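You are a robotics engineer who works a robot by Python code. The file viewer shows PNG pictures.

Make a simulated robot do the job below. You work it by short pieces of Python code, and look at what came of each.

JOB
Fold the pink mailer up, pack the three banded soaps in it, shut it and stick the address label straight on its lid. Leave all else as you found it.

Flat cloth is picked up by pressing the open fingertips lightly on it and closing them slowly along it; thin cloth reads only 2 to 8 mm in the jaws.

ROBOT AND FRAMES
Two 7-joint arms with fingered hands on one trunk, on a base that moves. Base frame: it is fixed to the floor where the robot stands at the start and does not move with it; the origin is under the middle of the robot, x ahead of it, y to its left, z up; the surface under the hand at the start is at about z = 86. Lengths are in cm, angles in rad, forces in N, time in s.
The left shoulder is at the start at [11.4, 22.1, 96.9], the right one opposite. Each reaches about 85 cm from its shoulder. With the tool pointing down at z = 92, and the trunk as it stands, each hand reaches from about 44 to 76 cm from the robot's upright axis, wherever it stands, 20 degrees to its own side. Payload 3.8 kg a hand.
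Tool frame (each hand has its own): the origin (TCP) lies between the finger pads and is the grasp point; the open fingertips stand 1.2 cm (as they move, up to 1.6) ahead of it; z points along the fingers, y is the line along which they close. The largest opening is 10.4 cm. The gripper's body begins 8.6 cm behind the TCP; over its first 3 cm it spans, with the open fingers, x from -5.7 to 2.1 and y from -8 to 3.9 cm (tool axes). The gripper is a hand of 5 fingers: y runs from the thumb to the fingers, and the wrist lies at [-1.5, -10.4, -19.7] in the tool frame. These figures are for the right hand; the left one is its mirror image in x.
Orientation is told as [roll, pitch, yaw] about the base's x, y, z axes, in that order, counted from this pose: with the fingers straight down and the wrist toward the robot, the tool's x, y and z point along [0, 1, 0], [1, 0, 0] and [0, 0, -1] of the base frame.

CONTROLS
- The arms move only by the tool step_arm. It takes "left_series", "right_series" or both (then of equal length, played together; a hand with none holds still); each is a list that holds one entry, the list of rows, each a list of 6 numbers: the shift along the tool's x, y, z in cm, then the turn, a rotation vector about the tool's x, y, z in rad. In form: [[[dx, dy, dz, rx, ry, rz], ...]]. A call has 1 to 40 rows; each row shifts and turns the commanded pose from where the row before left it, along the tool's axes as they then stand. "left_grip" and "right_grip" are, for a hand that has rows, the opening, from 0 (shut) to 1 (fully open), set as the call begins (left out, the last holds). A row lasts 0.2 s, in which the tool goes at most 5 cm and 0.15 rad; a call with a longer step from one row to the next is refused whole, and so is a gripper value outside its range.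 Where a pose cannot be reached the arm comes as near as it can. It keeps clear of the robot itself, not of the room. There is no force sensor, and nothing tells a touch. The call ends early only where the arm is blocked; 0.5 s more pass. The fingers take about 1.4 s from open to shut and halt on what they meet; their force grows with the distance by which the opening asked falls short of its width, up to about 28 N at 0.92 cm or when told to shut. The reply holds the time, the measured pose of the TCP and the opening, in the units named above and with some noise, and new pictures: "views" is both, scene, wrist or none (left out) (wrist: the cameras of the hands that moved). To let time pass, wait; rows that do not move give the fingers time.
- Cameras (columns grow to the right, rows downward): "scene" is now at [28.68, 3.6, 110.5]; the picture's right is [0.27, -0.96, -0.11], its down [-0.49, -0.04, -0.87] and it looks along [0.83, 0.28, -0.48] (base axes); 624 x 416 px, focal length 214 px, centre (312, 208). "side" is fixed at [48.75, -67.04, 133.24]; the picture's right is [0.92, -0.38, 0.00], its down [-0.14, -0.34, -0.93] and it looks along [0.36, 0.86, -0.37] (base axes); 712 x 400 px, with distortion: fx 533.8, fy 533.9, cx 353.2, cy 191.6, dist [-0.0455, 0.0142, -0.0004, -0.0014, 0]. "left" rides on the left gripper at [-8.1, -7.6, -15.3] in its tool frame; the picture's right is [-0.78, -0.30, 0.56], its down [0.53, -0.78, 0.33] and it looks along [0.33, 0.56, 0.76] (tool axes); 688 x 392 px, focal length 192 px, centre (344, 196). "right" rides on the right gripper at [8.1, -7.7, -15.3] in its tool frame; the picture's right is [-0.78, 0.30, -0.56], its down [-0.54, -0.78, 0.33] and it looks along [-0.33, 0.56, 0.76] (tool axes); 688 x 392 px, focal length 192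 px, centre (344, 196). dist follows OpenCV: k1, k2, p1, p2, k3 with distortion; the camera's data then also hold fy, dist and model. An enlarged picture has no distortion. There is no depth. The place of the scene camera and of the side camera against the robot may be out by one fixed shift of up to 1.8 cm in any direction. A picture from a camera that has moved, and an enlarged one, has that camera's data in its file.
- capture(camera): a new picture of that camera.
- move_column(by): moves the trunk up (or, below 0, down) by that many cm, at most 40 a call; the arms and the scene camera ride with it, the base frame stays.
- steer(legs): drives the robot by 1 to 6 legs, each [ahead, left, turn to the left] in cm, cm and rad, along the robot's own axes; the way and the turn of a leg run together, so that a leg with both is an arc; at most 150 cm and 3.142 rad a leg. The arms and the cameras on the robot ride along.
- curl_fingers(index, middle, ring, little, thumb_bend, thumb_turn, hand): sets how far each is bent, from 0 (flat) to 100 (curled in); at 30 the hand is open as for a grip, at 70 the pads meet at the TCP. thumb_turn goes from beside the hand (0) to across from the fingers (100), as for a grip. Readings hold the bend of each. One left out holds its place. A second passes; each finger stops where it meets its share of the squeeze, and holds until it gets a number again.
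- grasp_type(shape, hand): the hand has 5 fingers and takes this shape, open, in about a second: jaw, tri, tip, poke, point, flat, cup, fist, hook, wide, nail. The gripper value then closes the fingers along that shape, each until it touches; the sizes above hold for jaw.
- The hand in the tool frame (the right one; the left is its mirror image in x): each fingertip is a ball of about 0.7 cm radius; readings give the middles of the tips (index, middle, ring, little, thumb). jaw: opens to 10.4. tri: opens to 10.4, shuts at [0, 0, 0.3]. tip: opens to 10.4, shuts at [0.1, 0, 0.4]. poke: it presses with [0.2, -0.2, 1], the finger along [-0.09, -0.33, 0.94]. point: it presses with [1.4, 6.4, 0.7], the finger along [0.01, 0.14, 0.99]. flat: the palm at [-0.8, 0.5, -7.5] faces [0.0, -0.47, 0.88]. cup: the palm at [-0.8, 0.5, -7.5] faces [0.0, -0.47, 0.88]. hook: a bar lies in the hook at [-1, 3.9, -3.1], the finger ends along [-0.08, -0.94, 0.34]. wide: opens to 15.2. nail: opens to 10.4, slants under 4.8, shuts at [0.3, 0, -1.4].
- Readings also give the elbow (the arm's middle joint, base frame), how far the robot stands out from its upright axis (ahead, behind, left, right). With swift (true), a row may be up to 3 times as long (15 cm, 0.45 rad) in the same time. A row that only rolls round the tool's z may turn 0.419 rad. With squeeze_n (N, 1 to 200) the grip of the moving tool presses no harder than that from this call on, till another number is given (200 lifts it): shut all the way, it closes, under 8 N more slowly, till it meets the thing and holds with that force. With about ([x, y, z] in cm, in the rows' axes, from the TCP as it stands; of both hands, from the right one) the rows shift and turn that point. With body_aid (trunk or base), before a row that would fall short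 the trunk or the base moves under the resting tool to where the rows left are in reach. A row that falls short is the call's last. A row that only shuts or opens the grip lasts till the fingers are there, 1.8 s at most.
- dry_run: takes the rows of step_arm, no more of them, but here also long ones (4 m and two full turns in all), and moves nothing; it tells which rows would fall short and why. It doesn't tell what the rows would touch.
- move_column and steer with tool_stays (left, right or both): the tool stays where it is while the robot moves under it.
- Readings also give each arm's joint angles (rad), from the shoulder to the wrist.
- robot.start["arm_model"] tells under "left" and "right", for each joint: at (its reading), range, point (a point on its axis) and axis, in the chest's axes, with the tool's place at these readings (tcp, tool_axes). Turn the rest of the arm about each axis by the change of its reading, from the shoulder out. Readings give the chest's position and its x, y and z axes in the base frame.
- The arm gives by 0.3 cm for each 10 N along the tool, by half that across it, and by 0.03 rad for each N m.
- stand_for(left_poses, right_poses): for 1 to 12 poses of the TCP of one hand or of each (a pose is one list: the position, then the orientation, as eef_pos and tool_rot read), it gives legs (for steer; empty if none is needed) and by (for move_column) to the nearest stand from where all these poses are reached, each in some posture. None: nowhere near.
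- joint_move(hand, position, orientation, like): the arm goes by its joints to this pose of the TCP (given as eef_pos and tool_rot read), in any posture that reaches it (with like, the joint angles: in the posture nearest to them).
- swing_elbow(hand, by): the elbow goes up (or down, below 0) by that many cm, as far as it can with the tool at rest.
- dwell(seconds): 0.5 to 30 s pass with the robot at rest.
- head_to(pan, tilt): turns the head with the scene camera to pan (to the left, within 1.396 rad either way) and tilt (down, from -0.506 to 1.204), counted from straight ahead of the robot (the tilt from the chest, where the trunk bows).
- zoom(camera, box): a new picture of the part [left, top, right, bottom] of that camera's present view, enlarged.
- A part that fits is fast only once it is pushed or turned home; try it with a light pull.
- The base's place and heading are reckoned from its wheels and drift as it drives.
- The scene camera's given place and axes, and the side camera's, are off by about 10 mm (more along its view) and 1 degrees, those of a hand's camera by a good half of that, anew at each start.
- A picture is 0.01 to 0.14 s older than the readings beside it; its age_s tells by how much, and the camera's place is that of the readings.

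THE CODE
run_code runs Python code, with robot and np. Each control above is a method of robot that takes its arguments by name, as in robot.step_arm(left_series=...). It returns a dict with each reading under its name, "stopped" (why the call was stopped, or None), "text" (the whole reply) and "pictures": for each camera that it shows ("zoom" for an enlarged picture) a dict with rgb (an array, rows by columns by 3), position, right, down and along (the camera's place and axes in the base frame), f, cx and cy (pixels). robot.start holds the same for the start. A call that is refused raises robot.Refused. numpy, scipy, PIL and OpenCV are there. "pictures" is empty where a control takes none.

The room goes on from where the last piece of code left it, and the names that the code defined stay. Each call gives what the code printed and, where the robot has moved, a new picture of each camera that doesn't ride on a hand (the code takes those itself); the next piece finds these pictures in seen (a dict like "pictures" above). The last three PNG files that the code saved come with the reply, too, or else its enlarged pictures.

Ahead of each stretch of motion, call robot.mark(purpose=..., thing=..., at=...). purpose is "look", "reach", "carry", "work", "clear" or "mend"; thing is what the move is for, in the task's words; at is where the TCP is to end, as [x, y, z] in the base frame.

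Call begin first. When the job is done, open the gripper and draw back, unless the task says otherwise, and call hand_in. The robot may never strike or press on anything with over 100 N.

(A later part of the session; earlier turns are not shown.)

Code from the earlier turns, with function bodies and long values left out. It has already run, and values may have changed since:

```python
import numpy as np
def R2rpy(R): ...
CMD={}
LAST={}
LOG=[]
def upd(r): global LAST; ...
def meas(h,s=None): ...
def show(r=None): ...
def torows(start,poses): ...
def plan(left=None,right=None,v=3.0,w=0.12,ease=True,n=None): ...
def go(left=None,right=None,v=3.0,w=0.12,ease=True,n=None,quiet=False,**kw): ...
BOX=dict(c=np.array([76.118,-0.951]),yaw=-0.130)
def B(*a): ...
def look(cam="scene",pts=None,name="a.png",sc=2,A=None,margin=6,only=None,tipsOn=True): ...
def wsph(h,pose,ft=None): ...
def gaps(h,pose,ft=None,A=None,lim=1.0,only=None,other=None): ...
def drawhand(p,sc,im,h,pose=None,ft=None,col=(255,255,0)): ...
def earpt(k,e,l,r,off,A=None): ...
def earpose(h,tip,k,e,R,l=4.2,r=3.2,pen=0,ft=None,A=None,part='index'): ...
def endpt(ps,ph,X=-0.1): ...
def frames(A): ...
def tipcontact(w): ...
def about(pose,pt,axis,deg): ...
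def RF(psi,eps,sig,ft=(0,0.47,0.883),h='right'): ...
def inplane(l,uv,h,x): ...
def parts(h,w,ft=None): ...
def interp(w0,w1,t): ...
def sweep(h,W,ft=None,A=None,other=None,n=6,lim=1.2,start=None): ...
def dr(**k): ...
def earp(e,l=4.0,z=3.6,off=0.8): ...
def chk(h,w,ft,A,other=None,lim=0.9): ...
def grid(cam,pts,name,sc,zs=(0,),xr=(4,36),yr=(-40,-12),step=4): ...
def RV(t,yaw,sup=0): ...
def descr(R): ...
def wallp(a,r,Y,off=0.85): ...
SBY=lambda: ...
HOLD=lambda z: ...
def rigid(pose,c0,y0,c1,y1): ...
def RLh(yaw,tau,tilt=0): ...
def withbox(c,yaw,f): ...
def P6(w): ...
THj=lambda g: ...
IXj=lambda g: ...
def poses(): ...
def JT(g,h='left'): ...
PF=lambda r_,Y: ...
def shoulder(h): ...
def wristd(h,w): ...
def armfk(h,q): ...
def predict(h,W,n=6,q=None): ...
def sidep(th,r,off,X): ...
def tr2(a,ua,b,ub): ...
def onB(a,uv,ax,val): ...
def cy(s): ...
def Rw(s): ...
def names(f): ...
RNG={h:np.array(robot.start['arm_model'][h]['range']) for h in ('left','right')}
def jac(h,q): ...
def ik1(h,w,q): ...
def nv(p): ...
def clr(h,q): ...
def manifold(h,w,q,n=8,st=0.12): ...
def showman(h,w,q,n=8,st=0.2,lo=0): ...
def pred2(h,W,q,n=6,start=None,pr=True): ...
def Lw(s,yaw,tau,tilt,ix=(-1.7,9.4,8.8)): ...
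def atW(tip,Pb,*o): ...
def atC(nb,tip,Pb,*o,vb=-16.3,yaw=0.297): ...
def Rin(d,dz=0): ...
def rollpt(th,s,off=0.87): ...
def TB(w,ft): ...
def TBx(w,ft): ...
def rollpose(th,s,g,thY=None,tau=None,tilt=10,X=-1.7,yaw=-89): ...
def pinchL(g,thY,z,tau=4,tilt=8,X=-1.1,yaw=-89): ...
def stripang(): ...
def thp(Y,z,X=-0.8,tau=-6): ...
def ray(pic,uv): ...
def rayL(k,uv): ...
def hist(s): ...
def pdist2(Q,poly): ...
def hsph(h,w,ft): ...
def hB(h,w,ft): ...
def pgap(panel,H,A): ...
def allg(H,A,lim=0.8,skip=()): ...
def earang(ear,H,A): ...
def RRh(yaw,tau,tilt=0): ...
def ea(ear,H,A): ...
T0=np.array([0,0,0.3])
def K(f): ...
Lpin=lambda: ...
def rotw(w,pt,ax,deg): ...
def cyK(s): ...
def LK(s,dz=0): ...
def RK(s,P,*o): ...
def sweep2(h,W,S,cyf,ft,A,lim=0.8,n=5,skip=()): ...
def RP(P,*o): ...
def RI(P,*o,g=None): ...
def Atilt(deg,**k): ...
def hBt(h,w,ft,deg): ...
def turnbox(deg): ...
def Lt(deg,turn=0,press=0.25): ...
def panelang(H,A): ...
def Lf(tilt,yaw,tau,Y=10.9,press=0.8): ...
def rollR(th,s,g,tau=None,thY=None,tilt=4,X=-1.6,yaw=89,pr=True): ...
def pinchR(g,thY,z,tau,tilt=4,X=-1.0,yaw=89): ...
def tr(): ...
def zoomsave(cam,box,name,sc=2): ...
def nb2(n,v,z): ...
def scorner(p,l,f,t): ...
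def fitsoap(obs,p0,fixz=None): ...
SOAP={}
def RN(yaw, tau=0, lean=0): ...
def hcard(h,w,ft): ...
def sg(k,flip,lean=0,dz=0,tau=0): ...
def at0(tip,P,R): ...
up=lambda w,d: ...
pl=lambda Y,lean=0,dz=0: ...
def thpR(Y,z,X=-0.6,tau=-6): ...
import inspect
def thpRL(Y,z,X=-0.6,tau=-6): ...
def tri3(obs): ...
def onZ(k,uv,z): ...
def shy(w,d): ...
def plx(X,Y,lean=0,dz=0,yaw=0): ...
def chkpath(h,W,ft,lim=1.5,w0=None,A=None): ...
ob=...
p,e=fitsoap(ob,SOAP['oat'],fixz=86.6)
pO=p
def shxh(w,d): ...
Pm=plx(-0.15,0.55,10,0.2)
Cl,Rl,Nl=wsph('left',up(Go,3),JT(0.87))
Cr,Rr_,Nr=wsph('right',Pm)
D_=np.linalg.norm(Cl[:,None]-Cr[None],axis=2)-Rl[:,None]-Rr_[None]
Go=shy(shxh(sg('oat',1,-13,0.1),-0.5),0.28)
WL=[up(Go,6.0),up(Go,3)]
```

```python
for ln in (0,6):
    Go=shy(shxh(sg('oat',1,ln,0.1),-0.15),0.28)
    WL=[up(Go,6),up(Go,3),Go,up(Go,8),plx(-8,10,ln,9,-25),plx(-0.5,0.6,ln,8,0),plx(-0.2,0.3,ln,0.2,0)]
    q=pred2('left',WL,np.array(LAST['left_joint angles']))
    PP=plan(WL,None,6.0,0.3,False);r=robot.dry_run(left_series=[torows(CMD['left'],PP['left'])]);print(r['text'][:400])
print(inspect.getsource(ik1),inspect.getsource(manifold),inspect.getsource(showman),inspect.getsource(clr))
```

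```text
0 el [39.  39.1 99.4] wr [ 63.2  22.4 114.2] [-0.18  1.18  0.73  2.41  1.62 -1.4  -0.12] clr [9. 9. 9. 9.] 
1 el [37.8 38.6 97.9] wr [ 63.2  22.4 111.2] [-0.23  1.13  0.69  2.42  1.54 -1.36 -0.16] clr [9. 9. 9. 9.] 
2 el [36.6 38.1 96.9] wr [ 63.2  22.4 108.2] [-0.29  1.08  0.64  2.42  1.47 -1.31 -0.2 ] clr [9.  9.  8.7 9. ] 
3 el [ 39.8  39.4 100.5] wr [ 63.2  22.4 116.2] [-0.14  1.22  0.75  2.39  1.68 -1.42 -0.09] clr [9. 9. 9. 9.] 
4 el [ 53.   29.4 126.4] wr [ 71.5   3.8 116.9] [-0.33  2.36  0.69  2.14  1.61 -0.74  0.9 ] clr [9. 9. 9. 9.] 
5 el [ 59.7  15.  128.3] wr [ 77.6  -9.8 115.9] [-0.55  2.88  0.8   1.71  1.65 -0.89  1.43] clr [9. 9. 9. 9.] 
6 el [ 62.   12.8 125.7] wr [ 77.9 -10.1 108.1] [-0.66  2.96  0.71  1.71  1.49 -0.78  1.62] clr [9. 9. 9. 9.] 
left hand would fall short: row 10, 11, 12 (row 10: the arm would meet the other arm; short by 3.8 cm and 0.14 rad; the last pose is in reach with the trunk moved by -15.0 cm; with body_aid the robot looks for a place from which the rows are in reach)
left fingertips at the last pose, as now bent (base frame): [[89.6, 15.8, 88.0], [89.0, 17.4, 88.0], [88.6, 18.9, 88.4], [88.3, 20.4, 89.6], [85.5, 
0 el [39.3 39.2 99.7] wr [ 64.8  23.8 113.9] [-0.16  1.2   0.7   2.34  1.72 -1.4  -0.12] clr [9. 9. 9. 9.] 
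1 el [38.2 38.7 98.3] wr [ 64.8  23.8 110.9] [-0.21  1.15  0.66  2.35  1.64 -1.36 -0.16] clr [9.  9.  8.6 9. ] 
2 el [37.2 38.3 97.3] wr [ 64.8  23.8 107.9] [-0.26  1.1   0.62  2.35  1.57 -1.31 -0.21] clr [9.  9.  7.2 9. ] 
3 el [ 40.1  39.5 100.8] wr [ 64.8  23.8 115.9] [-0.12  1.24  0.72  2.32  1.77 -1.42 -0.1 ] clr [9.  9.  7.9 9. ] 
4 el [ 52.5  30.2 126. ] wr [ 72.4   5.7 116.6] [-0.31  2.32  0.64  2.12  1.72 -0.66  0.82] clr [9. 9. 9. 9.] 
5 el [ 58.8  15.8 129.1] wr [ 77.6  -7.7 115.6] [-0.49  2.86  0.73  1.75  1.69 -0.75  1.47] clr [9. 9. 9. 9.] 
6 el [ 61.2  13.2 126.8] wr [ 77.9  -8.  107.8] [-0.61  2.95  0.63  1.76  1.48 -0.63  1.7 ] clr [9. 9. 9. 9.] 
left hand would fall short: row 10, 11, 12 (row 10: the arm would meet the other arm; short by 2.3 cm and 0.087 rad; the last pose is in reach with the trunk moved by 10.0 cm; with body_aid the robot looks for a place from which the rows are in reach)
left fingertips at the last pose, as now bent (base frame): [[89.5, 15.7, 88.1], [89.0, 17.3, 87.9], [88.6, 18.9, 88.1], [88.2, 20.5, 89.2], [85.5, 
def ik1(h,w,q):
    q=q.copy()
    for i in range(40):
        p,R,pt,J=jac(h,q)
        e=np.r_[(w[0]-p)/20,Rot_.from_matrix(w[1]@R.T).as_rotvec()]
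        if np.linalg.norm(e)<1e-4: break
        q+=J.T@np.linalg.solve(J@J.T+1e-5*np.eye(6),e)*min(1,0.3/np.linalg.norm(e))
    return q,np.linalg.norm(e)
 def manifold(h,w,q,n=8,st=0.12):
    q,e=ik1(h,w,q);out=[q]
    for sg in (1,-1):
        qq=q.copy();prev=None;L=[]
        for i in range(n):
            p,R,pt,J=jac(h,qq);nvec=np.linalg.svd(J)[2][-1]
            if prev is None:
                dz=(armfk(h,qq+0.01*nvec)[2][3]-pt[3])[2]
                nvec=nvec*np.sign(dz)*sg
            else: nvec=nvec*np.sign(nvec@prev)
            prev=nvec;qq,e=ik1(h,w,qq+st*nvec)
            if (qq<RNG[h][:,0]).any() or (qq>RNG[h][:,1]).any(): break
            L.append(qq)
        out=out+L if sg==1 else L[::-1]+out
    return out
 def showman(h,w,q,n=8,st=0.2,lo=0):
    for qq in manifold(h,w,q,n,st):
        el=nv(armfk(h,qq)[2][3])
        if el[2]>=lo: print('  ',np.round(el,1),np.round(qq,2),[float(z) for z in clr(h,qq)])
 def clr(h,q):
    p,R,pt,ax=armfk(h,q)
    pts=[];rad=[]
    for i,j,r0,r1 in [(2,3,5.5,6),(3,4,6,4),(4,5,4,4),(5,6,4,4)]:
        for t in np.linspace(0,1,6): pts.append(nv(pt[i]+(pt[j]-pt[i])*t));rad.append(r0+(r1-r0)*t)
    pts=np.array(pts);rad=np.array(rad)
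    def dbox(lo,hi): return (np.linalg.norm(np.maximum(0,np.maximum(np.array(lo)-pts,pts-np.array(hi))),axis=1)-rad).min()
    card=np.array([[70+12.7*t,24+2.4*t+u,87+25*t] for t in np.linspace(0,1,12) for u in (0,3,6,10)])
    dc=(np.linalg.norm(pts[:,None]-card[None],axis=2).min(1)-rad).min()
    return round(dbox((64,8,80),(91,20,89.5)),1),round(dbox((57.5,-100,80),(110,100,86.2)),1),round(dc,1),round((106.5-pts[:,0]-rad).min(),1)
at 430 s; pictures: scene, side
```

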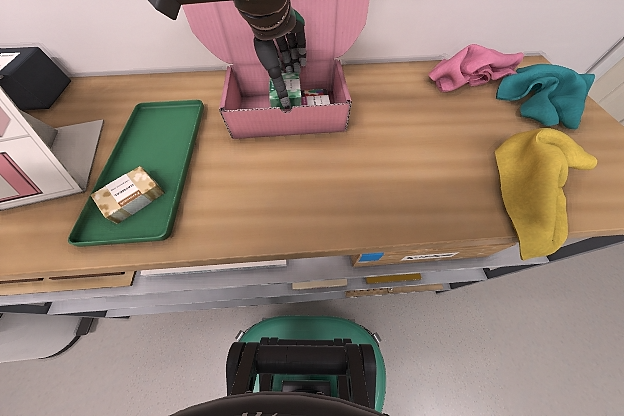

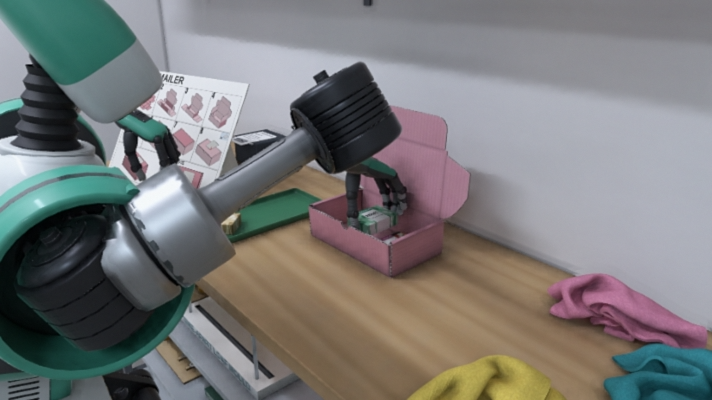

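```python
def allman(h,w,q,n=30,st=0.2):
    q,e=ik1(h,w,q);out=[]
    for sgn in (1,-1):
        qq=q.copy();prev=None
        for i in range(n):
            p,R,pt,J=jac(h,qq);nvec=np.linalg.svd(J)[2][-1]
            nvec=nvec*sgn if prev is None else nvec*np.sign(nvec@prev)
            if prev is None and sgn==-1: nvec=-first
            if prev is None and sgn==1: first=nvec
            prev=nvec;qq,e=ik1(h,w,qq+st*nvec)
            if (qq>=RNG[h][:,0]).all() and (qq<=RNG[h][:,1]).all(): out.append((sgn*(i+1),qq))
    return [x[1] for x in sorted(out,key=lambda x:x[0])]
for w in (plx(-0.2,0.3,6,0.2,0),plx(-0.2,0.3,6,8,0)):
    print('--')
    for qq in allman('left',w,q,16,0.25): print(np.round(nv(armfk('left',qq)[2][3]),1),np.round(qq,2),[float(z) for z in clr('left',qq)])
print([(e['time'],np.round(e['left_joint angles'],2).tolist()) for e in LOG if e['left_joint angles'][1]>2.2][::6])
```

```text
--
--
[]
at 430 s; pictures: none, as the robot has not moved
```

```python
def fullman(h,w,q,n=40,st=0.25):
    qq,e=ik1(h,w,q);prev=None;out=[]
    for i in range(n):
        p,R,pt,J=jac(h,qq);nvec=np.linalg.svd(J)[2][-1]
        if prev is not None: nvec=nvec*np.sign(nvec@prev)
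        prev=nvec;qq,e=ik1(h,w,qq+st*nvec);out.append(qq)
    return out
def wrapq(h,q):
    q=q.copy();mid=RNG[h].mean(1);return (q-mid+np.pi)%(2*np.pi)-np.pi+mid
for qq in fullman('left',plx(-0.2,0.3,6,0.2,0),q,44,0.3):
    q_=wrapq('left',qq);ok=(q_>=RNG['left'][:,0]).all() and (q_<=RNG['left'][:,1]).all()
    print(np.round(nv(armfk('left',qq)[2][3]),0),np.round(q_,2),'OK' if ok else '')
seenq=[]
for e in LOG[-90:]:
    q_=np.array(e['left_joint angles'])
    if not seenq or np.abs(q_-seenq[-1]).max()>0.35: seenq.append(q_);print(e['time'],np.round(q_,2),np.round(nv(np.array(e['left_elbow'])),0),np.round(nv(np.array(e['left_eef_pos'])),0))
```

```text
[ 59.   9. 129.] [-0.52  3.09  0.5   1.76  1.62 -0.48  1.71] 
[ 58.   6. 130.] [-0.45  3.23  0.39  1.76  1.79 -0.34  1.66] 
[ 56.   3. 130.] [-0.42  3.33  0.31  1.76  2.   -0.24  1.55] 
[ 56.   1. 130.] [-0.39  3.41  0.26  1.76  2.22 -0.19  1.39] 
[ 55.   0. 130.] [-0.38  3.45  0.23  1.76  2.44 -0.15  1.2 ] 
[ 55.  -1. 130.] [-0.37  3.49  0.21  1.76  2.66 -0.13  1.01] 
[ 54.  -1. 130.] [-0.37  3.52  0.19  1.76  2.89 -0.12  0.81] 
[ 54.  -2. 130.] [-0.36  3.55  0.17  1.76  3.11 -0.12  0.61] 
[ 54.  -3. 129.] [-0.36  3.57  0.15  1.76 -2.95 -0.12  0.41] 
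[ 53.  -3. 129.] [-0.35  3.6   0.13  1.76 -2.73 -0.13  0.21] 
[ 53.  -4. 129.] [-0.35  3.64  0.11  1.76 -2.51 -0.15  0.02] 
[ 52.  -5. 128.] [-0.34  3.68  0.08  1.76 -2.28 -0.17 -0.17] 
[ 52.  -7. 128.] [-0.34  3.75  0.03  1.76 -2.06 -0.22 -0.34] 
[ 51.  -9. 126.] [-0.34  3.85 -0.04  1.76 -1.85 -0.31 -0.47] 
[ 49. -11. 124.] [-0.36  3.98 -0.15  1.76 -1.67 -0.43 -0.54] 
[ 48. -14. 121.] [-0.41  4.13 -0.31  1.76 -1.54 -0.56 -0.55] 
[ 47. -15. 118.] [-0.52 -2.03 -0.49  1.76 -1.44 -0.68 -0.53] 
[ 47. -16. 115.] [-0.66 -1.94 -0.7   1.76 -1.37 -0.77 -0.51] 
[ 46. -17. 113.] [-0.83 -1.89 -0.92  1.76 -1.32 -0.84 -0.48] 
[ 46. -17. 111.] [-1.02 -1.86 -1.14  1.76 -1.28 -0.9  -0.46] 
[ 46. -17. 110.] [-1.21 -1.84 -1.37  1.76 -1.24 -0.95 -0.44] 
[ 46. -17. 108.] [-1.4  -1.83 -1.59  1.76 -1.21 -0.99 -0.43] 
[ 46. -17. 107.] [-1.59 -1.84 -1.81  1.76 -1.18 -1.03 -0.41] 
[ 46. -17. 106.] [-1.78 -1.86 -2.03  1.76 -1.14 -1.08 -0.38] 
[ 46. -16. 104.] [-1.96 -1.9  -2.26  1.76 -1.1  -1.13 -0.35] 
[ 47. -16. 102.] [-2.13 -1.96 -2.48  1.76 -1.04 -1.2  -0.31] 
[ 47. -15.  99.] [ 4.01 -2.05 -2.68  1.76 -0.97 -1.28 -0.26] 
[ 48. -13.  96.] [ 3.92  4.1  -2.87  1.76 -0.87 -1.38 -0.18] 
[ 49. -11.  92.] [ 3.87  3.95 -3.02  1.76 -0.75 -1.48 -0.08] 
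[50. -7. 90.] [ 3.85  3.78  3.13  1.76 -0.61 -1.58  0.04] 
[52. -3. 88.] [ 3.87  3.61  3.01  1.76 -0.46 -1.66  0.17] 
[54.  1. 87.] [ 3.9   3.44  2.9   1.76 -0.3  -1.71  0.31] 
[56.  5. 87.] [ 3.95  3.29  2.79  1.76 -0.13 -1.74  0.46] 
[58.  8. 87.] [ 4.02  3.14  2.68  1.76  0.03 -1.75  0.61] 
[60. 12. 89.] [-2.19  3.    2.55  1.76  0.19 -1.74  0.76] 
[61. 15. 91.] [-2.09  2.87  2.42  1.76  0.35 -1.7   0.9 ] 
[63. 18. 94.] [-1.97  2.76  2.27  1.76  0.49 -1.64  1.02] 
[64. 20. 98.] [-1.84  2.68  2.1   1.76  0.62 -1.57  1.14] 
[ 65.  21. 101.] [-1.69  2.61  1.92  1.76  0.74 -1.49  1.24] 
[ 65.  22. 105.] [-1.53  2.58  1.74  1.76  0.85 -1.39  1.33] 
[ 65.  22. 109.] [-1.36  2.57  1.55  1.76  0.95 -1.3   1.41] 
[ 65.  22. 112.] [-1.2   2.58  1.36  1.76  1.05 -1.19  1.48] 
[ 65.  21. 116.] [-1.04  2.63  1.17  1.76  1.14 -1.07  1.55] 
[ 64.  19. 120.] [-0.89  2.7   0.99  1.76  1.24 -0.95  1.61] 
250.4 [ 0.67  0.67 -0.85  2.04  0.78 -1.56  0.42] [ 59.  18. 103.] [ 61. -18.  88.]
288.6 [ 0.52  1.12 -0.2   1.78  1.48 -1.42 -0.51] [ 58.  30. 111.] [ 81.  -1. 100.]
305.5 [ 0.95  0.6  -0.58  1.52  1.39 -1.6  -0.8 ] [ 56.  25. 108.] [ 82.   0. 100.]
310.7 [ 1.22  0.36 -0.48  0.93  1.62 -1.59 -1.29] [64. 18. 96.] [93. -5. 87.]
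343.1 [ 1.58  0.16 -0.83  0.62  1.24 -1.49 -1.16] [ 67.  11. 104.] [99. -6. 88.]
362.4 [ 1.31  0.54 -0.79  1.51  1.36 -1.61 -0.79] [63. 22. 99.] [87. -4. 91.]
396.0 [-0.23  0.8   1.22  2.42  1.82 -1.89 -0.36] [33. 34. 92.] [60. 23. 98.]
at 430 s; pictures: none, as the robot has not moved
```

```python
ln=6
Go=shy(shxh(sg('oat',1,ln,0.1),-0.15),0.28)
q0=pred2('left',[up(Go,6),up(Go,3),Go],np.array(LAST['left_joint angles']),pr=False)
for WL in ([up(Go,4),plx(-14,18,ln,5,-55),plx(-9,8,ln,8.5,-50),plx(-3.5,3,ln,9,-30),plx(-0.5,0.6,ln,8,0),plx(-0.2,0.3,ln,0.2,0)],
           [up(Go,3),plx(-14,14,ln,4,-70),plx(-11,6,ln,8.5,-62),plx(-3.5,3,ln,9,-30),plx(-0.5,0.6,ln,8,0),plx(-0.2,0.3,ln,0.2,0)]):
    q=pred2('left',WL,q0,n=12,start=Go);print()
```

```text
0 el [38.6 38.9 98.8] wr [ 64.8  23.8 111.9] [-0.2   1.16  0.68  2.35  1.67 -1.38 -0.15] clr [9.  9.  7.4 9. ] 
1 el [ 46.6  38.4 116.2] wr [ 71.1  16.7 112.6] [-0.21  1.85  0.46  2.19  2.02 -0.82 -0.2 ] clr [9.  9.  8.7 9. ] 
2 el [ 54.1  30.  124.8] wr [ 75.4   6.4 116.1] [-0.41  2.33  0.69  2.01  2.17 -0.61  0.04] clr [9. 9. 9. 9.] 
3 el [ 56.1  20.3 130.1] wr [ 77.7  -0.5 116.6] [-0.38  2.72  0.59  1.85  2.14 -0.45  0.56] clr [9. 9. 9. 9.] 
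4 el [ 53.9   7.1 133.1] wr [ 77.6  -7.7 115.6] [-0.28  3.2   0.41  1.75  2.24 -0.42  1.22] clr [9. 9. 9. 9.] 
5 el [ 55.6   1.5 130.2] wr [ 77.9  -8.  107.8] [-0.39  3.4   0.27  1.76  2.21 -0.19  1.39] clr [9. 9. 9. 9.] 

0 el [38.2 38.7 98.3] wr [ 64.8  23.8 110.9] [-0.21  1.15  0.66  2.35  1.64 -1.36 -0.16] clr [9.  9.  7.4 9. ] 
1 el [ 51.   35.3 119.6] wr [ 74.   13.1 111.6] [-0.41  2.06  0.59  2.1   2.3  -0.75 -0.56] clr [9.  9.  8.4 9. ] 
2 el [ 54.8  28.9 125.3] wr [ 75.6   5.  116.1] [-0.43  2.37  0.71  1.99  2.39 -0.63 -0.28] clr [9. 9. 9. 9.] 
3 el [ 54.9  17.6 132. ] wr [ 77.7  -0.5 116.6] [-0.31  2.83  0.48  1.85  2.42 -0.36  0.37] clr [9. 9. 9. 9.] 
4 el [ 52.1   3.5 133.3] wr [ 77.6  -7.7 115.6] [-0.23  3.34  0.3   1.75  2.64 -0.33  0.93] clr [9. 9. 9. 9.] 
5 el [ 54.6  -0.7 129.9] wr [ 77.9  -8.  107.8] [-0.37  3.49  0.21  1.76  2.65 -0.14  1.02] clr [9. 9. 9. 9.]
at 430 s; pictures: none, as the robot has not moved
```

```python
WL=[up(Go,6),plx(-12,16,ln,7,-40),plx(-6,6,ln,9,-20),plx(-0.5,0.6,ln,8,0),plx(-0.2,0.3,ln,0.2,0)]
for qq in allman('left',Go,q0,12,0.25):
    qe=pred2('left',WL,qq,n=10,start=Go,pr=False)
    print(np.round(nv(armfk('left',qq)[2][3]),0),np.round(qq,2),[float(z) for z in clr('left',qq)],'->',np.round(nv(armfk('left',qe)[2][3]),0),np.round(qe,2))
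```

```text
[43. 24. 83.] [ 0.28  0.41  0.46  2.35  1.15 -2.   -0.35] [7.3, 2.8, 7.2, 35.8] -> [60. 12. 89.] [ 0.96  0.16 -0.6   1.76  0.21 -1.73  0.77]
[42. 28. 85.] [ 0.19  0.56  0.45  2.35  1.25 -1.86 -0.3 ] [9.0, 4.6, 7.2, 35.8] -> [61. 15. 91.] [ 1.04  0.26 -0.71  1.76  0.33 -1.7   0.88]
[40. 31. 87.] [ 0.1   0.71  0.45  2.35  1.35 -1.72 -0.25] [10.1, 6.7, 7.2, 35.8] -> [62. 17. 93.] [ 1.12  0.34 -0.81  1.76  0.44 -1.66  0.97]
[39. 34. 91.] [ 0.    0.86  0.48  2.35  1.43 -1.57 -0.23] [10.1, 8.9, 7.2, 35.8] -> [63. 19. 95.] [ 1.21  0.41 -0.92  1.76  0.53 -1.62  1.06]
[38. 37. 94.] [-0.12  0.99  0.53  2.35  1.51 -1.44 -0.21] [10.1, 11.1, 7.2, 35.8] -> [ 58.   6. 130.] [-0.45  3.23  0.39  1.76  1.79 -0.34  1.66]
[ 37.  39. 100.] [-0.43  1.19  0.74  2.35  1.63 -1.22 -0.21] [10.1, 13.3, 7.2, 35.8] -> [ 62.  16. 124.] [-0.71  2.84  0.76  1.76  1.38 -0.76  1.67]
[ 37.  40. 102.] [-0.6   1.25  0.87  2.35  1.67 -1.14 -0.22] [10.1, 13.3, 7.2, 35.8] -> [ 64.  18. 122.] [-0.81  2.75  0.9   1.76  1.29 -0.88  1.63]
[ 36.  40. 104.] [-0.78  1.28  1.03  2.35  1.71 -1.08 -0.23] [10.1, 13.3, 7.2, 35.8] -> [ 64.  20. 119.] [-0.93  2.68  1.04  1.76  1.21 -0.98  1.59]
[ 36.  40. 106.] [-0.96  1.31  1.19  2.35  1.74 -1.03 -0.24] [10.1, 13.3, 7.2, 35.8] -> [ 65.  21. 116.] [-1.04  2.63  1.18  1.76  1.14 -1.08  1.55]
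[ 36.  41. 107.] [-1.15  1.32  1.35  2.35  1.77 -0.99 -0.25] [10.1, 13.3, 7.2, 35.8] -> [ 65.  22. 113.] [-1.16  2.59  1.32  1.76  1.07 -1.17  1.5 ]
at 430 s; pictures: none, as the robot has not moved
```

```python
Pm=plx(-0.15,6.8,10,0.2)
W=[plx(-0.15,5.8,10,3.2),plx(-0.15,6.8,10,2.0),Pm]
chkpath('right',W,LAST['right_fingertips'],0.8)
robot.mark(purpose='carry',thing='the mint soap',at=Pm[0].tolist())
go(right=W,v=1.5,quiet=True); tr(); print(np.round(meas('right')[0]-CMD['right'][0],2))
look('scene',B(np.array([[-7.5,-12,0],[-7.5,13,7],[7,13,7],[7,-12,12],[-7.5,13,0]])),'a.png',sc=2,only=[],tipsOn=False)
look('right',B(np.array([[-7,0,6],[7,0,6],[7,12,6],[-7,12,6]])),'c.png',sc=2,only=[],tipsOn=False)
```

```text
{'lid': (0.4, 'middle'), 'F': (0.5, 'thumb')}
{'F': (0.4, 'thumb'), 'lid': (0.4, 'middle')}
{'F': (0.2, 'thumb'), 'lid': (0.4, 'middle'), 'Bk': (0.4, 'middle'), 'base': (0.7, 'index')}
[[4.36, 7.31, 1.51], [4.46, 5.62, 1.78], [4.44, 4.12, 2.41], [4.13, 2.91, 4.06], [-4.67, 6.77, 1.58]] 7.99
[ 0.   -0.04  0.04]
at 432 s; pictures: scene, side, a.png, c.png
```

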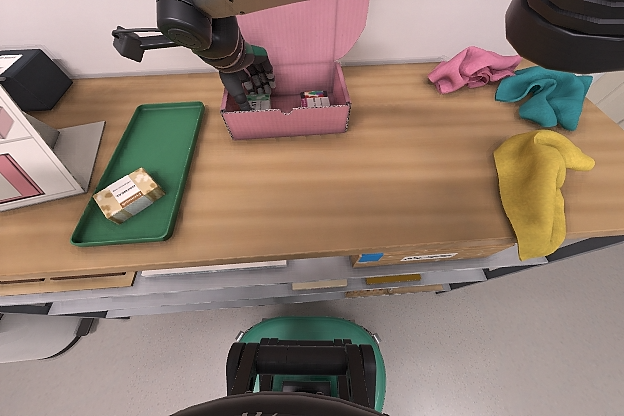

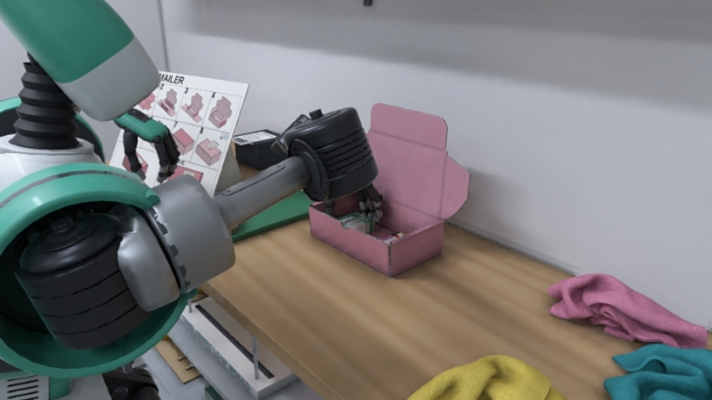

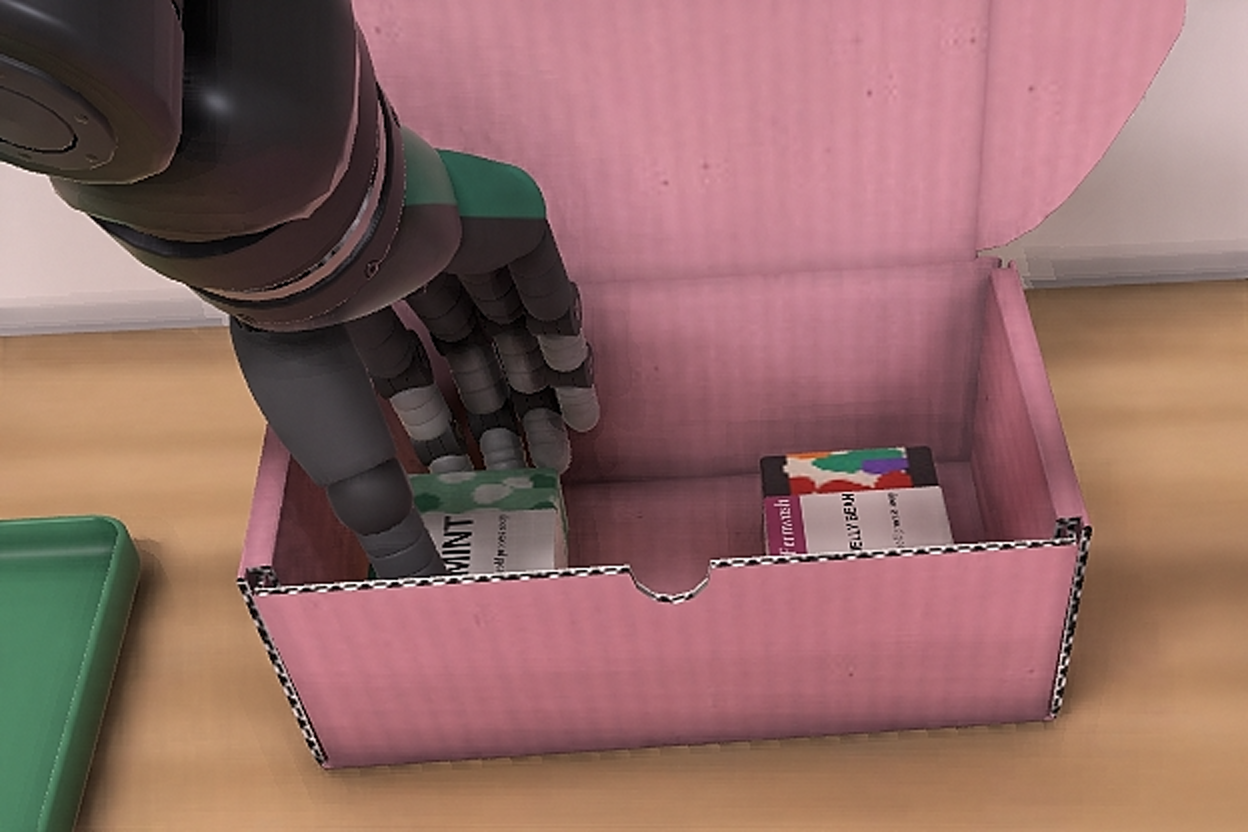

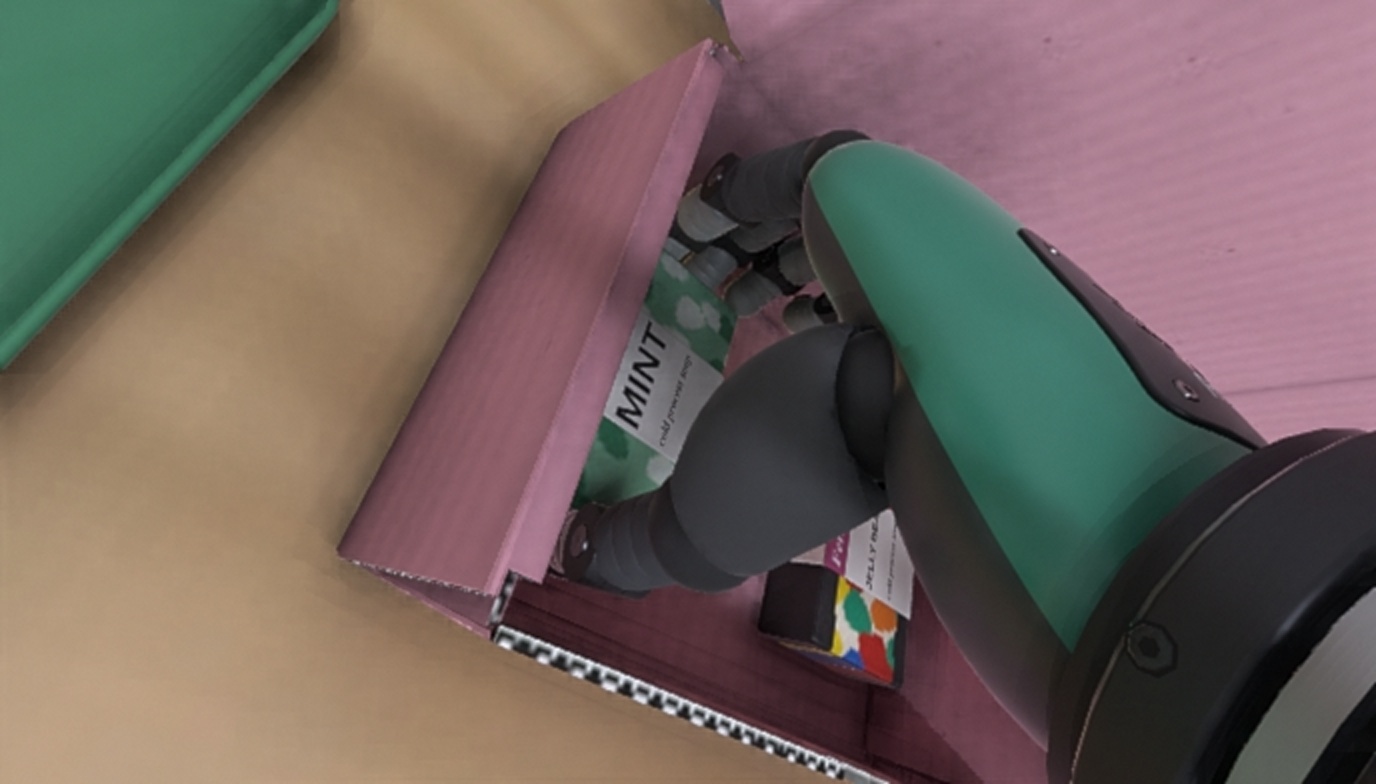

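```python
def RBx(yaw,tau,lean=0): return RN(np.degrees(BOX['yaw']-0.3047)+yaw,tau,lean)
def pb_(X,Y,z,yaw=0,tau=0,lean=0,tip=T0): return at0(np.asarray(tip,float),B(np.array([X,Y,z])),RBx(yaw,tau,lean))
Rwait=pb_(0,-21,24,0,15)
W=[up(Pm,4.5),plx(-1.2,6.2,10,8.5),pb_(-3.5,-6,17,0,8,5),Rwait]
chkpath('right',W,JT(8.7/10.4,'right'),1.2)
qR=pred2('right',W,np.array(LAST['right_joint angles']))
def flapP(al,d=4.4,X0=7.2):
    "pinch point (X,z) for flap at al deg from upright, pinch kept over X0"
    s=(X0-7.0+d*np.sin(np.radians(al)))/12.9;be=np.arcsin(s)
    return X0,6.47+12.9*np.cos(be)+d*np.cos(np.radians(al)),np.degrees(be)
WF=[pb_(7,-3,28.5,0,15)]+[pb_(flapP(al)[0],-2,flapP(al)[1],0,ta) for al,ta in [(0,15),(30,38),(65,62),(90,68),(115,72)]]
q=pred2('right',WF,qR,start=Rwait)
qlike=np.array([0.05,0.88,0.5,2.33,1.6,-1.68,-0.15]);Lpre=up(Go,7)
qq,e=ik1('left',Lpre,qlike);print(np.round(qq,2),np.round(nv(armfk('left',qq)[2][3]),1))
q0_=np.array(LAST['left_joint angles'])
for t in np.linspace(0,1,6):
    p_,R_,pt_,ax_=armfk('left',q0_+(qq-q0_)*t);print(np.round(nv(p_),1),hcard('left',(p_,R_),JT(0.25)),clr('left',q0_+(qq-q0_)*t))
q=pred2('left',[Go]+WL,qq,n=10,start=Lpre)
```

```text
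{'base': (0.7, 'index'), 'F': (-0.3, 'thumb'), 'Bk': (0.3, 'middle'), 'lid': (0.3, 'middle'), 'sL': (0.9, 'index'), 'iL': (0.9, 'index')}
{'F': (0.9, 'thumb'), 'lid': (0.3, 'middle')}
{}
{}
0 el [ 62.6 -32.  116.5] wr [ 77.9  -3.1 112.6] [ 2.06 -0.02 -1.81  1.3   1.24 -1.34  1.23] clr [9. 9. 9. 9.] 
1 el [ 62.1 -33.1 118.4] wr [ 76.8  -3.7 116.4] [ 2.13  0.02 -1.77  1.35  1.29 -1.39  1.21] clr [9. 9. 9. 9.] 
2 el [ 57.  -47.  121.1] wr [ 72.  -17.7 121.8] [ 2.27  0.52 -1.73  1.83  1.23 -1.35  1.24] clr [9. 9. 9. 9.] 
3 el [ 49.9 -55.8 118.8] wr [ 73.6 -34.4 127.1] [ 2.3   0.92 -1.69  1.8   1.28 -1.16  0.88] clr [9. 9. 9. 9.] 
0 el [ 59.  -40.  123.2] wr [ 80.3 -16.3 131.6] [ 2.3   0.27 -1.65  1.24  1.31 -1.22  0.96] clr [9. 9. 9. 9.] 
1 el [ 59.7 -40.3 121.7] wr [ 80.5 -15.3 126.8] [ 2.25  0.28 -1.7   1.32  1.24 -1.17  1.06] clr [9. 9. 9. 9.] 
2 el [ 58.8 -43.8 121. ] wr [ 75.3 -15.4 118.7] [ 2.25  0.4  -1.83  1.69  0.66 -1.1   1.56] clr [9. 9. 9. 9.] 
3 el [ 60.2 -44.  117.1] wr [ 73.2 -15.4 107.1] [ 2.11  0.4  -1.98  1.82 -0.03 -1.3   1.97] clr [9. 9. 9. 9.] 
4 el [ 61.  -43.3 115.2] wr [ 73.3 -15.4 102.8] [ 2.05  0.37 -2.04  1.8  -0.2  -1.38  2.06] clr [9. 9. 9. 9.] 
5 el [ 61.6 -42.6 113.7] wr [ 73.5 -15.4  99.5] [ 2.    0.34 -2.08  1.76 -0.31 -1.44  2.12] clr [9. 9. 9. 9.] 
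[ 0.19  0.99  0.49  2.32  1.59 -1.66 -0.1 ] [42.4 35.9 94. ]
[59.8 23.2 97.5] ('little', 10.4) (np.float64(22.4), np.float64(17.6), np.float64(20.1), np.float64(46.3))
[62.1 21.3 97.3] ('little', 8.6) (np.float64(20.9), np.float64(15.6), np.float64(17.6), np.float64(43.8))
[64.2 19.3 97. ] ('little', 7.2) (np.float64(19.6), np.float64(13.9), np.float64(15.4), np.float64(41.5))
[66.1 17.3 96.6] ('little', 6.9) (np.float64(18.6), np.float64(12.4), np.float64(13.4), np.float64(39.4))
[67.7 15.4 96.1] ('little', 7.5) (np.float64(17.8), np.float64(11.3), np.float64(11.7), np.float64(37.5))
[69.2 13.7 95.4] ('palm', 8.3) (np.float64(16.7), np.float64(10.4), np.float64(10.5), np.float64(35.8))
0 el [38.7 33.9 90.5] wr [ 64.8  23.8 107.9] [-0.    0.85  0.48  2.35  1.42 -1.58 -0.24] clr [9.  9.  7.2 9. ] 
1 el [41.9 35.6 93.3] wr [ 64.8  23.8 113.9] [ 0.16  0.96  0.49  2.33  1.57 -1.65 -0.12] clr [9.  9.  7.5 9. ] 
2 el [51.8 34.  97. ] wr [ 70.5  13.5 114.6] [ 0.81  0.99 -0.29  2.22  1.33 -1.51  0.27] clr [9.  6.2 9.  9. ] 
3 el [61.3 24.4 97.1] wr [ 73.8   1.  116.6] [ 1.19  0.61 -0.66  2.03  0.9  -1.69  0.72] clr [3.2 4.3 6.4 9. ] 
4 el [64.7 17.3 98.5] wr [ 77.6  -7.7 115.6] [ 1.32  0.37 -0.84  1.75  0.61 -1.77  1.01] clr [2.3 5.  5.5 9. ] 
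5 el [62.8 18.4 95.1] wr [ 77.9  -8.  107.8] [ 1.19  0.41 -0.91  1.76  0.52 -1.62  1.05] clr [-0.3  2.9  5.8  9. ]
at 432 s; pictures: none, as the robot has not moved
```

```python
robot.mark(purpose='clear',thing='the mint soap',at=Rwait[0].tolist())
go(right=[Pm],n=1,quiet=True,right_grip=8.7/15.2)
go(right=W,v=2.8,w=0.14,quiet=True)
robot.mark(purpose='reach',thing='the oatmeal soap',at=Go[0].tolist())
r=upd(robot.joint_move(hand='left',position=Lpre[0].tolist(),orientation=list(map(float,R2rpy(Lpre[1]))),like=qq.tolist())); CMD['left']=Lpre; show()
go(left=[up(Go,3)],v=1.0,quiet=True,left_grip=8.8/10.4)
po=np.array([np.r_[SOAP['oat'][:2],88]+d for d in ([6,6,0],[-6,-6,0],[6,-6,5],[-6,6,5])])
look('scene',po,'a.png',sc=2,only=[],tipsOn=True)
look('left',po,'b.png',sc=2,only=[],tipsOn=True)
look('scene',B(np.array([[-7.5,-12,0],[-7.5,13,7],[7,13,7],[7,-12,7],[-7.5,13,0]])),'c.png',sc=2,only=['F'],tipsOn=False)
print(np.round(LAST['left_joint angles'],2),np.round(nv(np.array(LAST['left_elbow'])),1),LAST['left_finger_gap'])
```

```text
t 438.5 stopped: None
left [61.86, 33.76, 95.53] [-0.104, 0.004, -0.526] err [-0.02 -0.04  0.08] gap 2.68 bend [60.0, 60.0, 60.0, 61.0, 60.0, 100.0] elbow [28.5, 48.02, 96.43] q [0.09, 1.07, 0.54, 2.33, 1.64, -1.57, -0.1]
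right [94.46, -4.78, 110.86] [0.001, -0.259, 0.318] err [-0.02 -0.18  0.14] gap 8.8 bend [37.0, 37.0, 37.0, 36.0, 36.0, 98.0] elbow [64.42, -38.36, 118.62] q [2.31, 0.92, -1.69, 1.8, 1.3, -1.16, 0.87]
[-0.    0.98  0.52  2.35  1.54 -1.53 -0.17] [39.7 36.2 93.8] 8.88
at 440 s; pictures: scene, side, a.png, b.png, c.png
```

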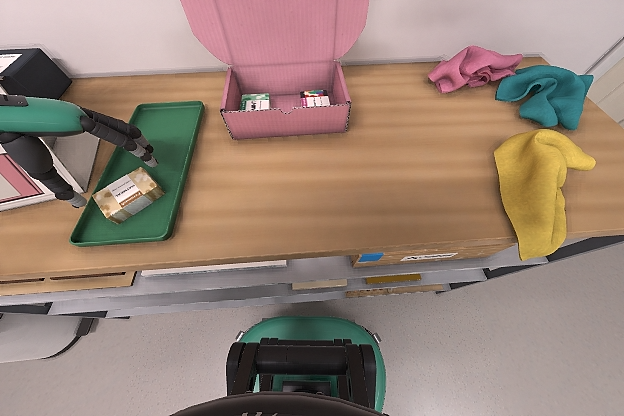

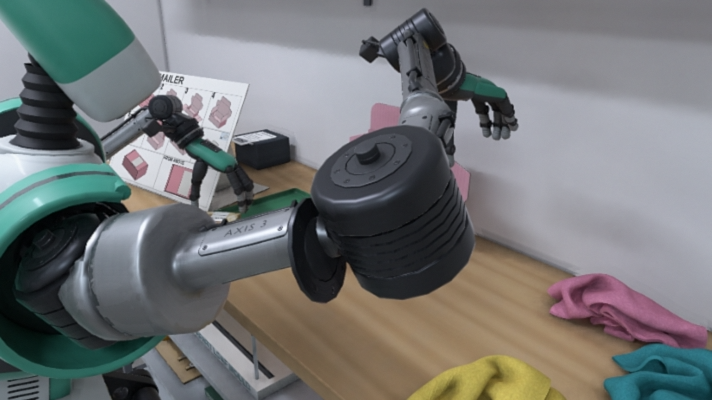

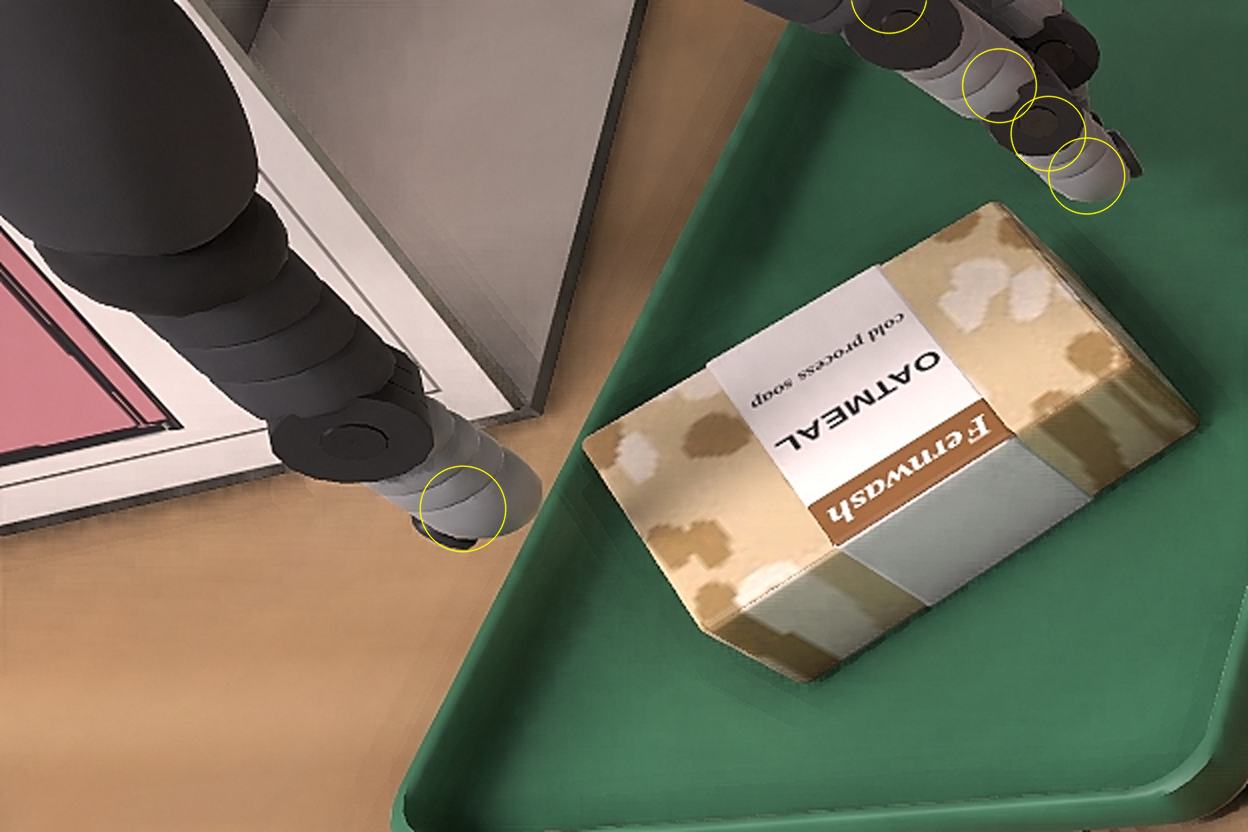

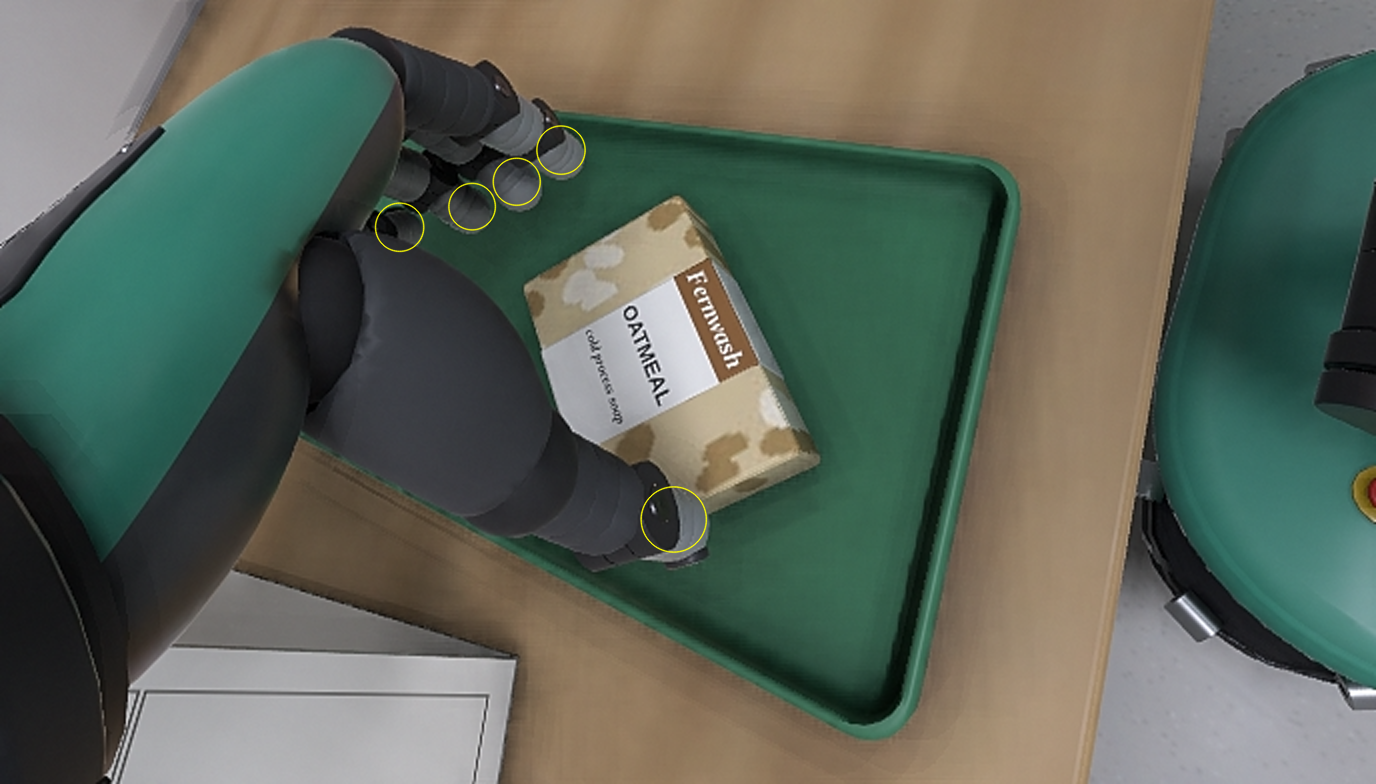

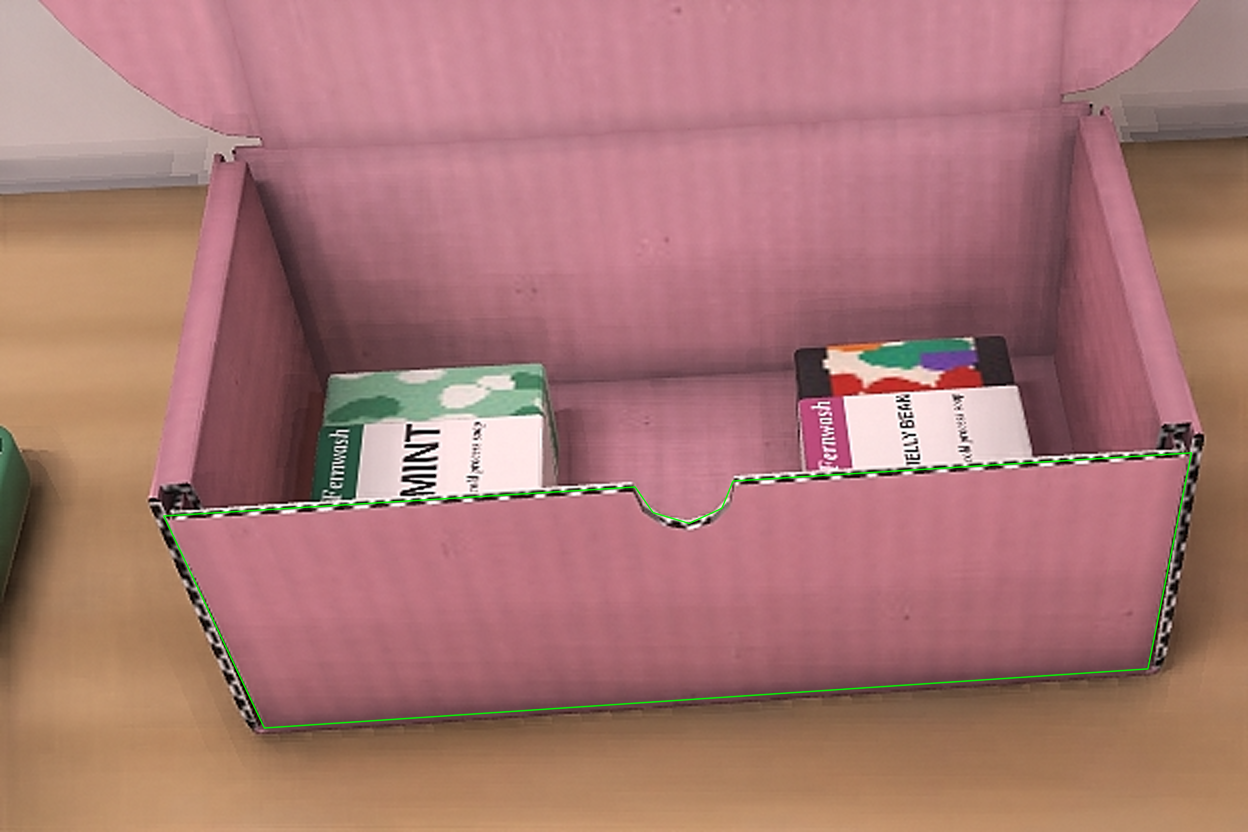

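```python
ob=[('a',(582,442),1,1,1),('a',(997,200),-1,1,1),('a',(702,630),1,-1,1),('a',(1131,357),-1,-1,1),('a',(806,686),1,-1,0),('a',(1202,422),-1,-1,0),
('b',(677,195),-1,-1,1),('b',(524,290),-1,1,1),('b',(821,461),1,-1,0),('b',(800,450),1,-1,1)]
p,e=fitsoap(ob,SOAP['oat']);print(p.round(2),e,SOAP['oat'].round(2))
w=meas('left')
for nm,o in [('tip',[('a',(495,492)),('b',(680,533))]),('ix',[('a',(1094,168)),('b',(556,152))])]:
    X_,e=tri3(o);print(nm,np.round((X_-w[0])@w[1],2),e)
print('soap in tool',np.round((np.r_[p[:2],88.15]-Go[0])@Go[1],2))
print([onB('c',uv,2,2.4).tolist() for uv in [(329,374),(543,363),(543,485),(795,350),(805,470),(1005,336)]])
qL=np.array(LAST['left_joint angles'])
q=pred2('left',[Go]+WL,qL,n=10)
```

```text
[61.64 34.13  1.04  7.84  5.73  2.09 86.57] [0.13 0.13 0.18 0.18 0.1  0.12 0.16 0.29 0.2  0.17] [61.7  34.05  1.04  7.8   5.63  2.2  86.6 ]
tip [ 0.38 -5.15  0.71] [0.31, 0.31]
ix [-0.32  5.33  0.53] [0.03, 0.03]
soap in tool [ 0.18 -0.38  0.28]
[[3.8, 9.43, 2.4], [3.73, 3.8, 2.4], [-1.34, 3.76, 2.4], [3.66, -2.9, 2.4], [-1.38, -2.83, 2.4], [3.73, -8.56, 2.4]]
0 el [38.1 35.5 92.6] wr [ 64.8  23.8 107.9] [-0.07  0.93  0.5   2.35  1.47 -1.49 -0.23] clr [9.  9.  7.2 9. ] 
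1 el [40.9 37.  95.4] wr [ 64.8  23.8 113.9] [ 0.07  1.05  0.54  2.33  1.62 -1.56 -0.12] clr [9.  9.  7.5 9. ] 
2 el [51.3 35.5 99.5] wr [ 70.5  13.5 114.6] [ 0.89  1.09 -0.39  2.22  1.39 -1.41  0.29] clr [9.  8.6 9.  9. ] 
3 el [61.3 25.5 98.5] wr [ 73.8   1.  116.6] [ 1.25  0.66 -0.73  2.02  0.94 -1.65  0.76] clr [4.9 5.9 6.8 9. ] 
4 el [64.9 18.2 99.6] wr [ 77.6  -7.7 115.6] [ 1.37  0.4  -0.89  1.75  0.66 -1.74  1.05] clr [3.6 6.4 5.6 9. ] 
5 el [63.2 19.1 96.3] wr [ 77.9  -8.  107.8] [ 1.24  0.44 -0.97  1.76  0.57 -1.59  1.09] clr [0.8 4.1 5.5 9. ]
at 440 s; pictures: none, as the robot has not moved
```

```python
SOAP['oat'][:2]=(61.66,34.1)
Go=shy(shxh(sg('oat',1,6,0.2),-0.15),-0.1)
WL=[up(Go,6),plx(-12,16,6,7.5,-40),plx(-6,6,6,9,-20),plx(-0.7,0.5,6,8,0),plx(-0.2,0.3,6,6,0),plx(-0.2,0.3,6,4.2,0)]
PP=plan([Go]+WL+[plx(-0.2,0.3,6,0.3,0)],None,4.0,0.2,False);r=robot.dry_run(left_series=[torows(CMD['left'],PP['left'])]);print(r['text'][:300])
robot.mark(purpose='reach',thing='the oatmeal soap',at=Go[0].tolist())
go(left=[up(Go,2),Go],v=1.2,quiet=True); print(np.round(meas('left')[0]-CMD['left'][0],2),LAST['left_finger_gap'])
robot.mark(purpose='carry',thing='the oatmeal soap',at=plx(-0.2,0.3,6,0.3)[0].tolist())
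go(left=[CMD['left']],n=1,quiet=True,left_grip=7.1/10.4,squeeze_n=10)
print(LAST['left_finger_gap'],LAST['left_fingertips'],np.round(LAST['left_joint angles'],2))
look('scene',po,'a.png',sc=2,only=[],tipsOn=False)
look('left',po,'b.png',sc=2,only=[],tipsOn=False)
q=pred2('left',WL,np.array(LAST['left_joint angles']),n=10)
chkpath('left',WL,LAST['left_fingertips'],1.2)
```

```text
every row is in reach
left fingertips at the last pose, as now bent (base frame): [[92.8, 16.6, 88.1], [92.2, 18.2, 88.0], [91.7, 19.8, 88.2], [90.9, 21.2, 89.5], [82.8, 14.0, 88.2]]
[-0.01  0.02  0.07] 8.88
7.75 [[-0.57, 4.51, 0.45], [1.05, 4.55, 0.37], [2.64, 4.49, 0.04], [4.29, 4.29, -1.35], [-0.08, -4.57, 0.3]] [-0.08  0.92  0.53  2.35  1.48 -1.51 -0.23]
0 el [40.7 36.9 95.2] wr [ 64.5  24.1 114. ] [ 0.06  1.04  0.56  2.34  1.62 -1.58 -0.12] clr [9.  9.  7.7 9. ] 
1 el [51.5 35.5 99.8] wr [ 70.5  13.5 115.1] [ 0.91  1.1  -0.4   2.21  1.4  -1.42  0.29] clr [9.  8.8 9.  9. ] 
2 el [61.3 25.7 98.7] wr [ 73.8   1.  116.6] [ 1.25  0.67 -0.74  2.02  0.95 -1.64  0.76] clr [5.1 6.2 6.9 9. ] 
3 el [64.9 18.2 99.8] wr [ 77.4  -7.8 115.6] [ 1.38  0.4  -0.9   1.76  0.67 -1.74  1.06] clr [3.8 6.5 5.6 9. ] 
4 el [64.6 18.3 98.9] wr [ 77.9  -8.  113.6] [ 1.35  0.41 -0.92  1.75  0.65 -1.69  1.07] clr [3.4 6.7 6.  9. ] 
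5 el [64.2 18.6 98.1] wr [ 77.9  -8.  111.8] [ 1.31  0.42 -0.94  1.75  0.63 -1.66  1.07] clr [2.6 5.9 5.8 9. ] 
{}
{}
{}
{'lid': (0.9, 'middle')}
{'lid': (0.4, 'middle')}
{'lid': (0.4, 'middle')}
at 443 s; pictures: scene, side, a.png, b.png
```

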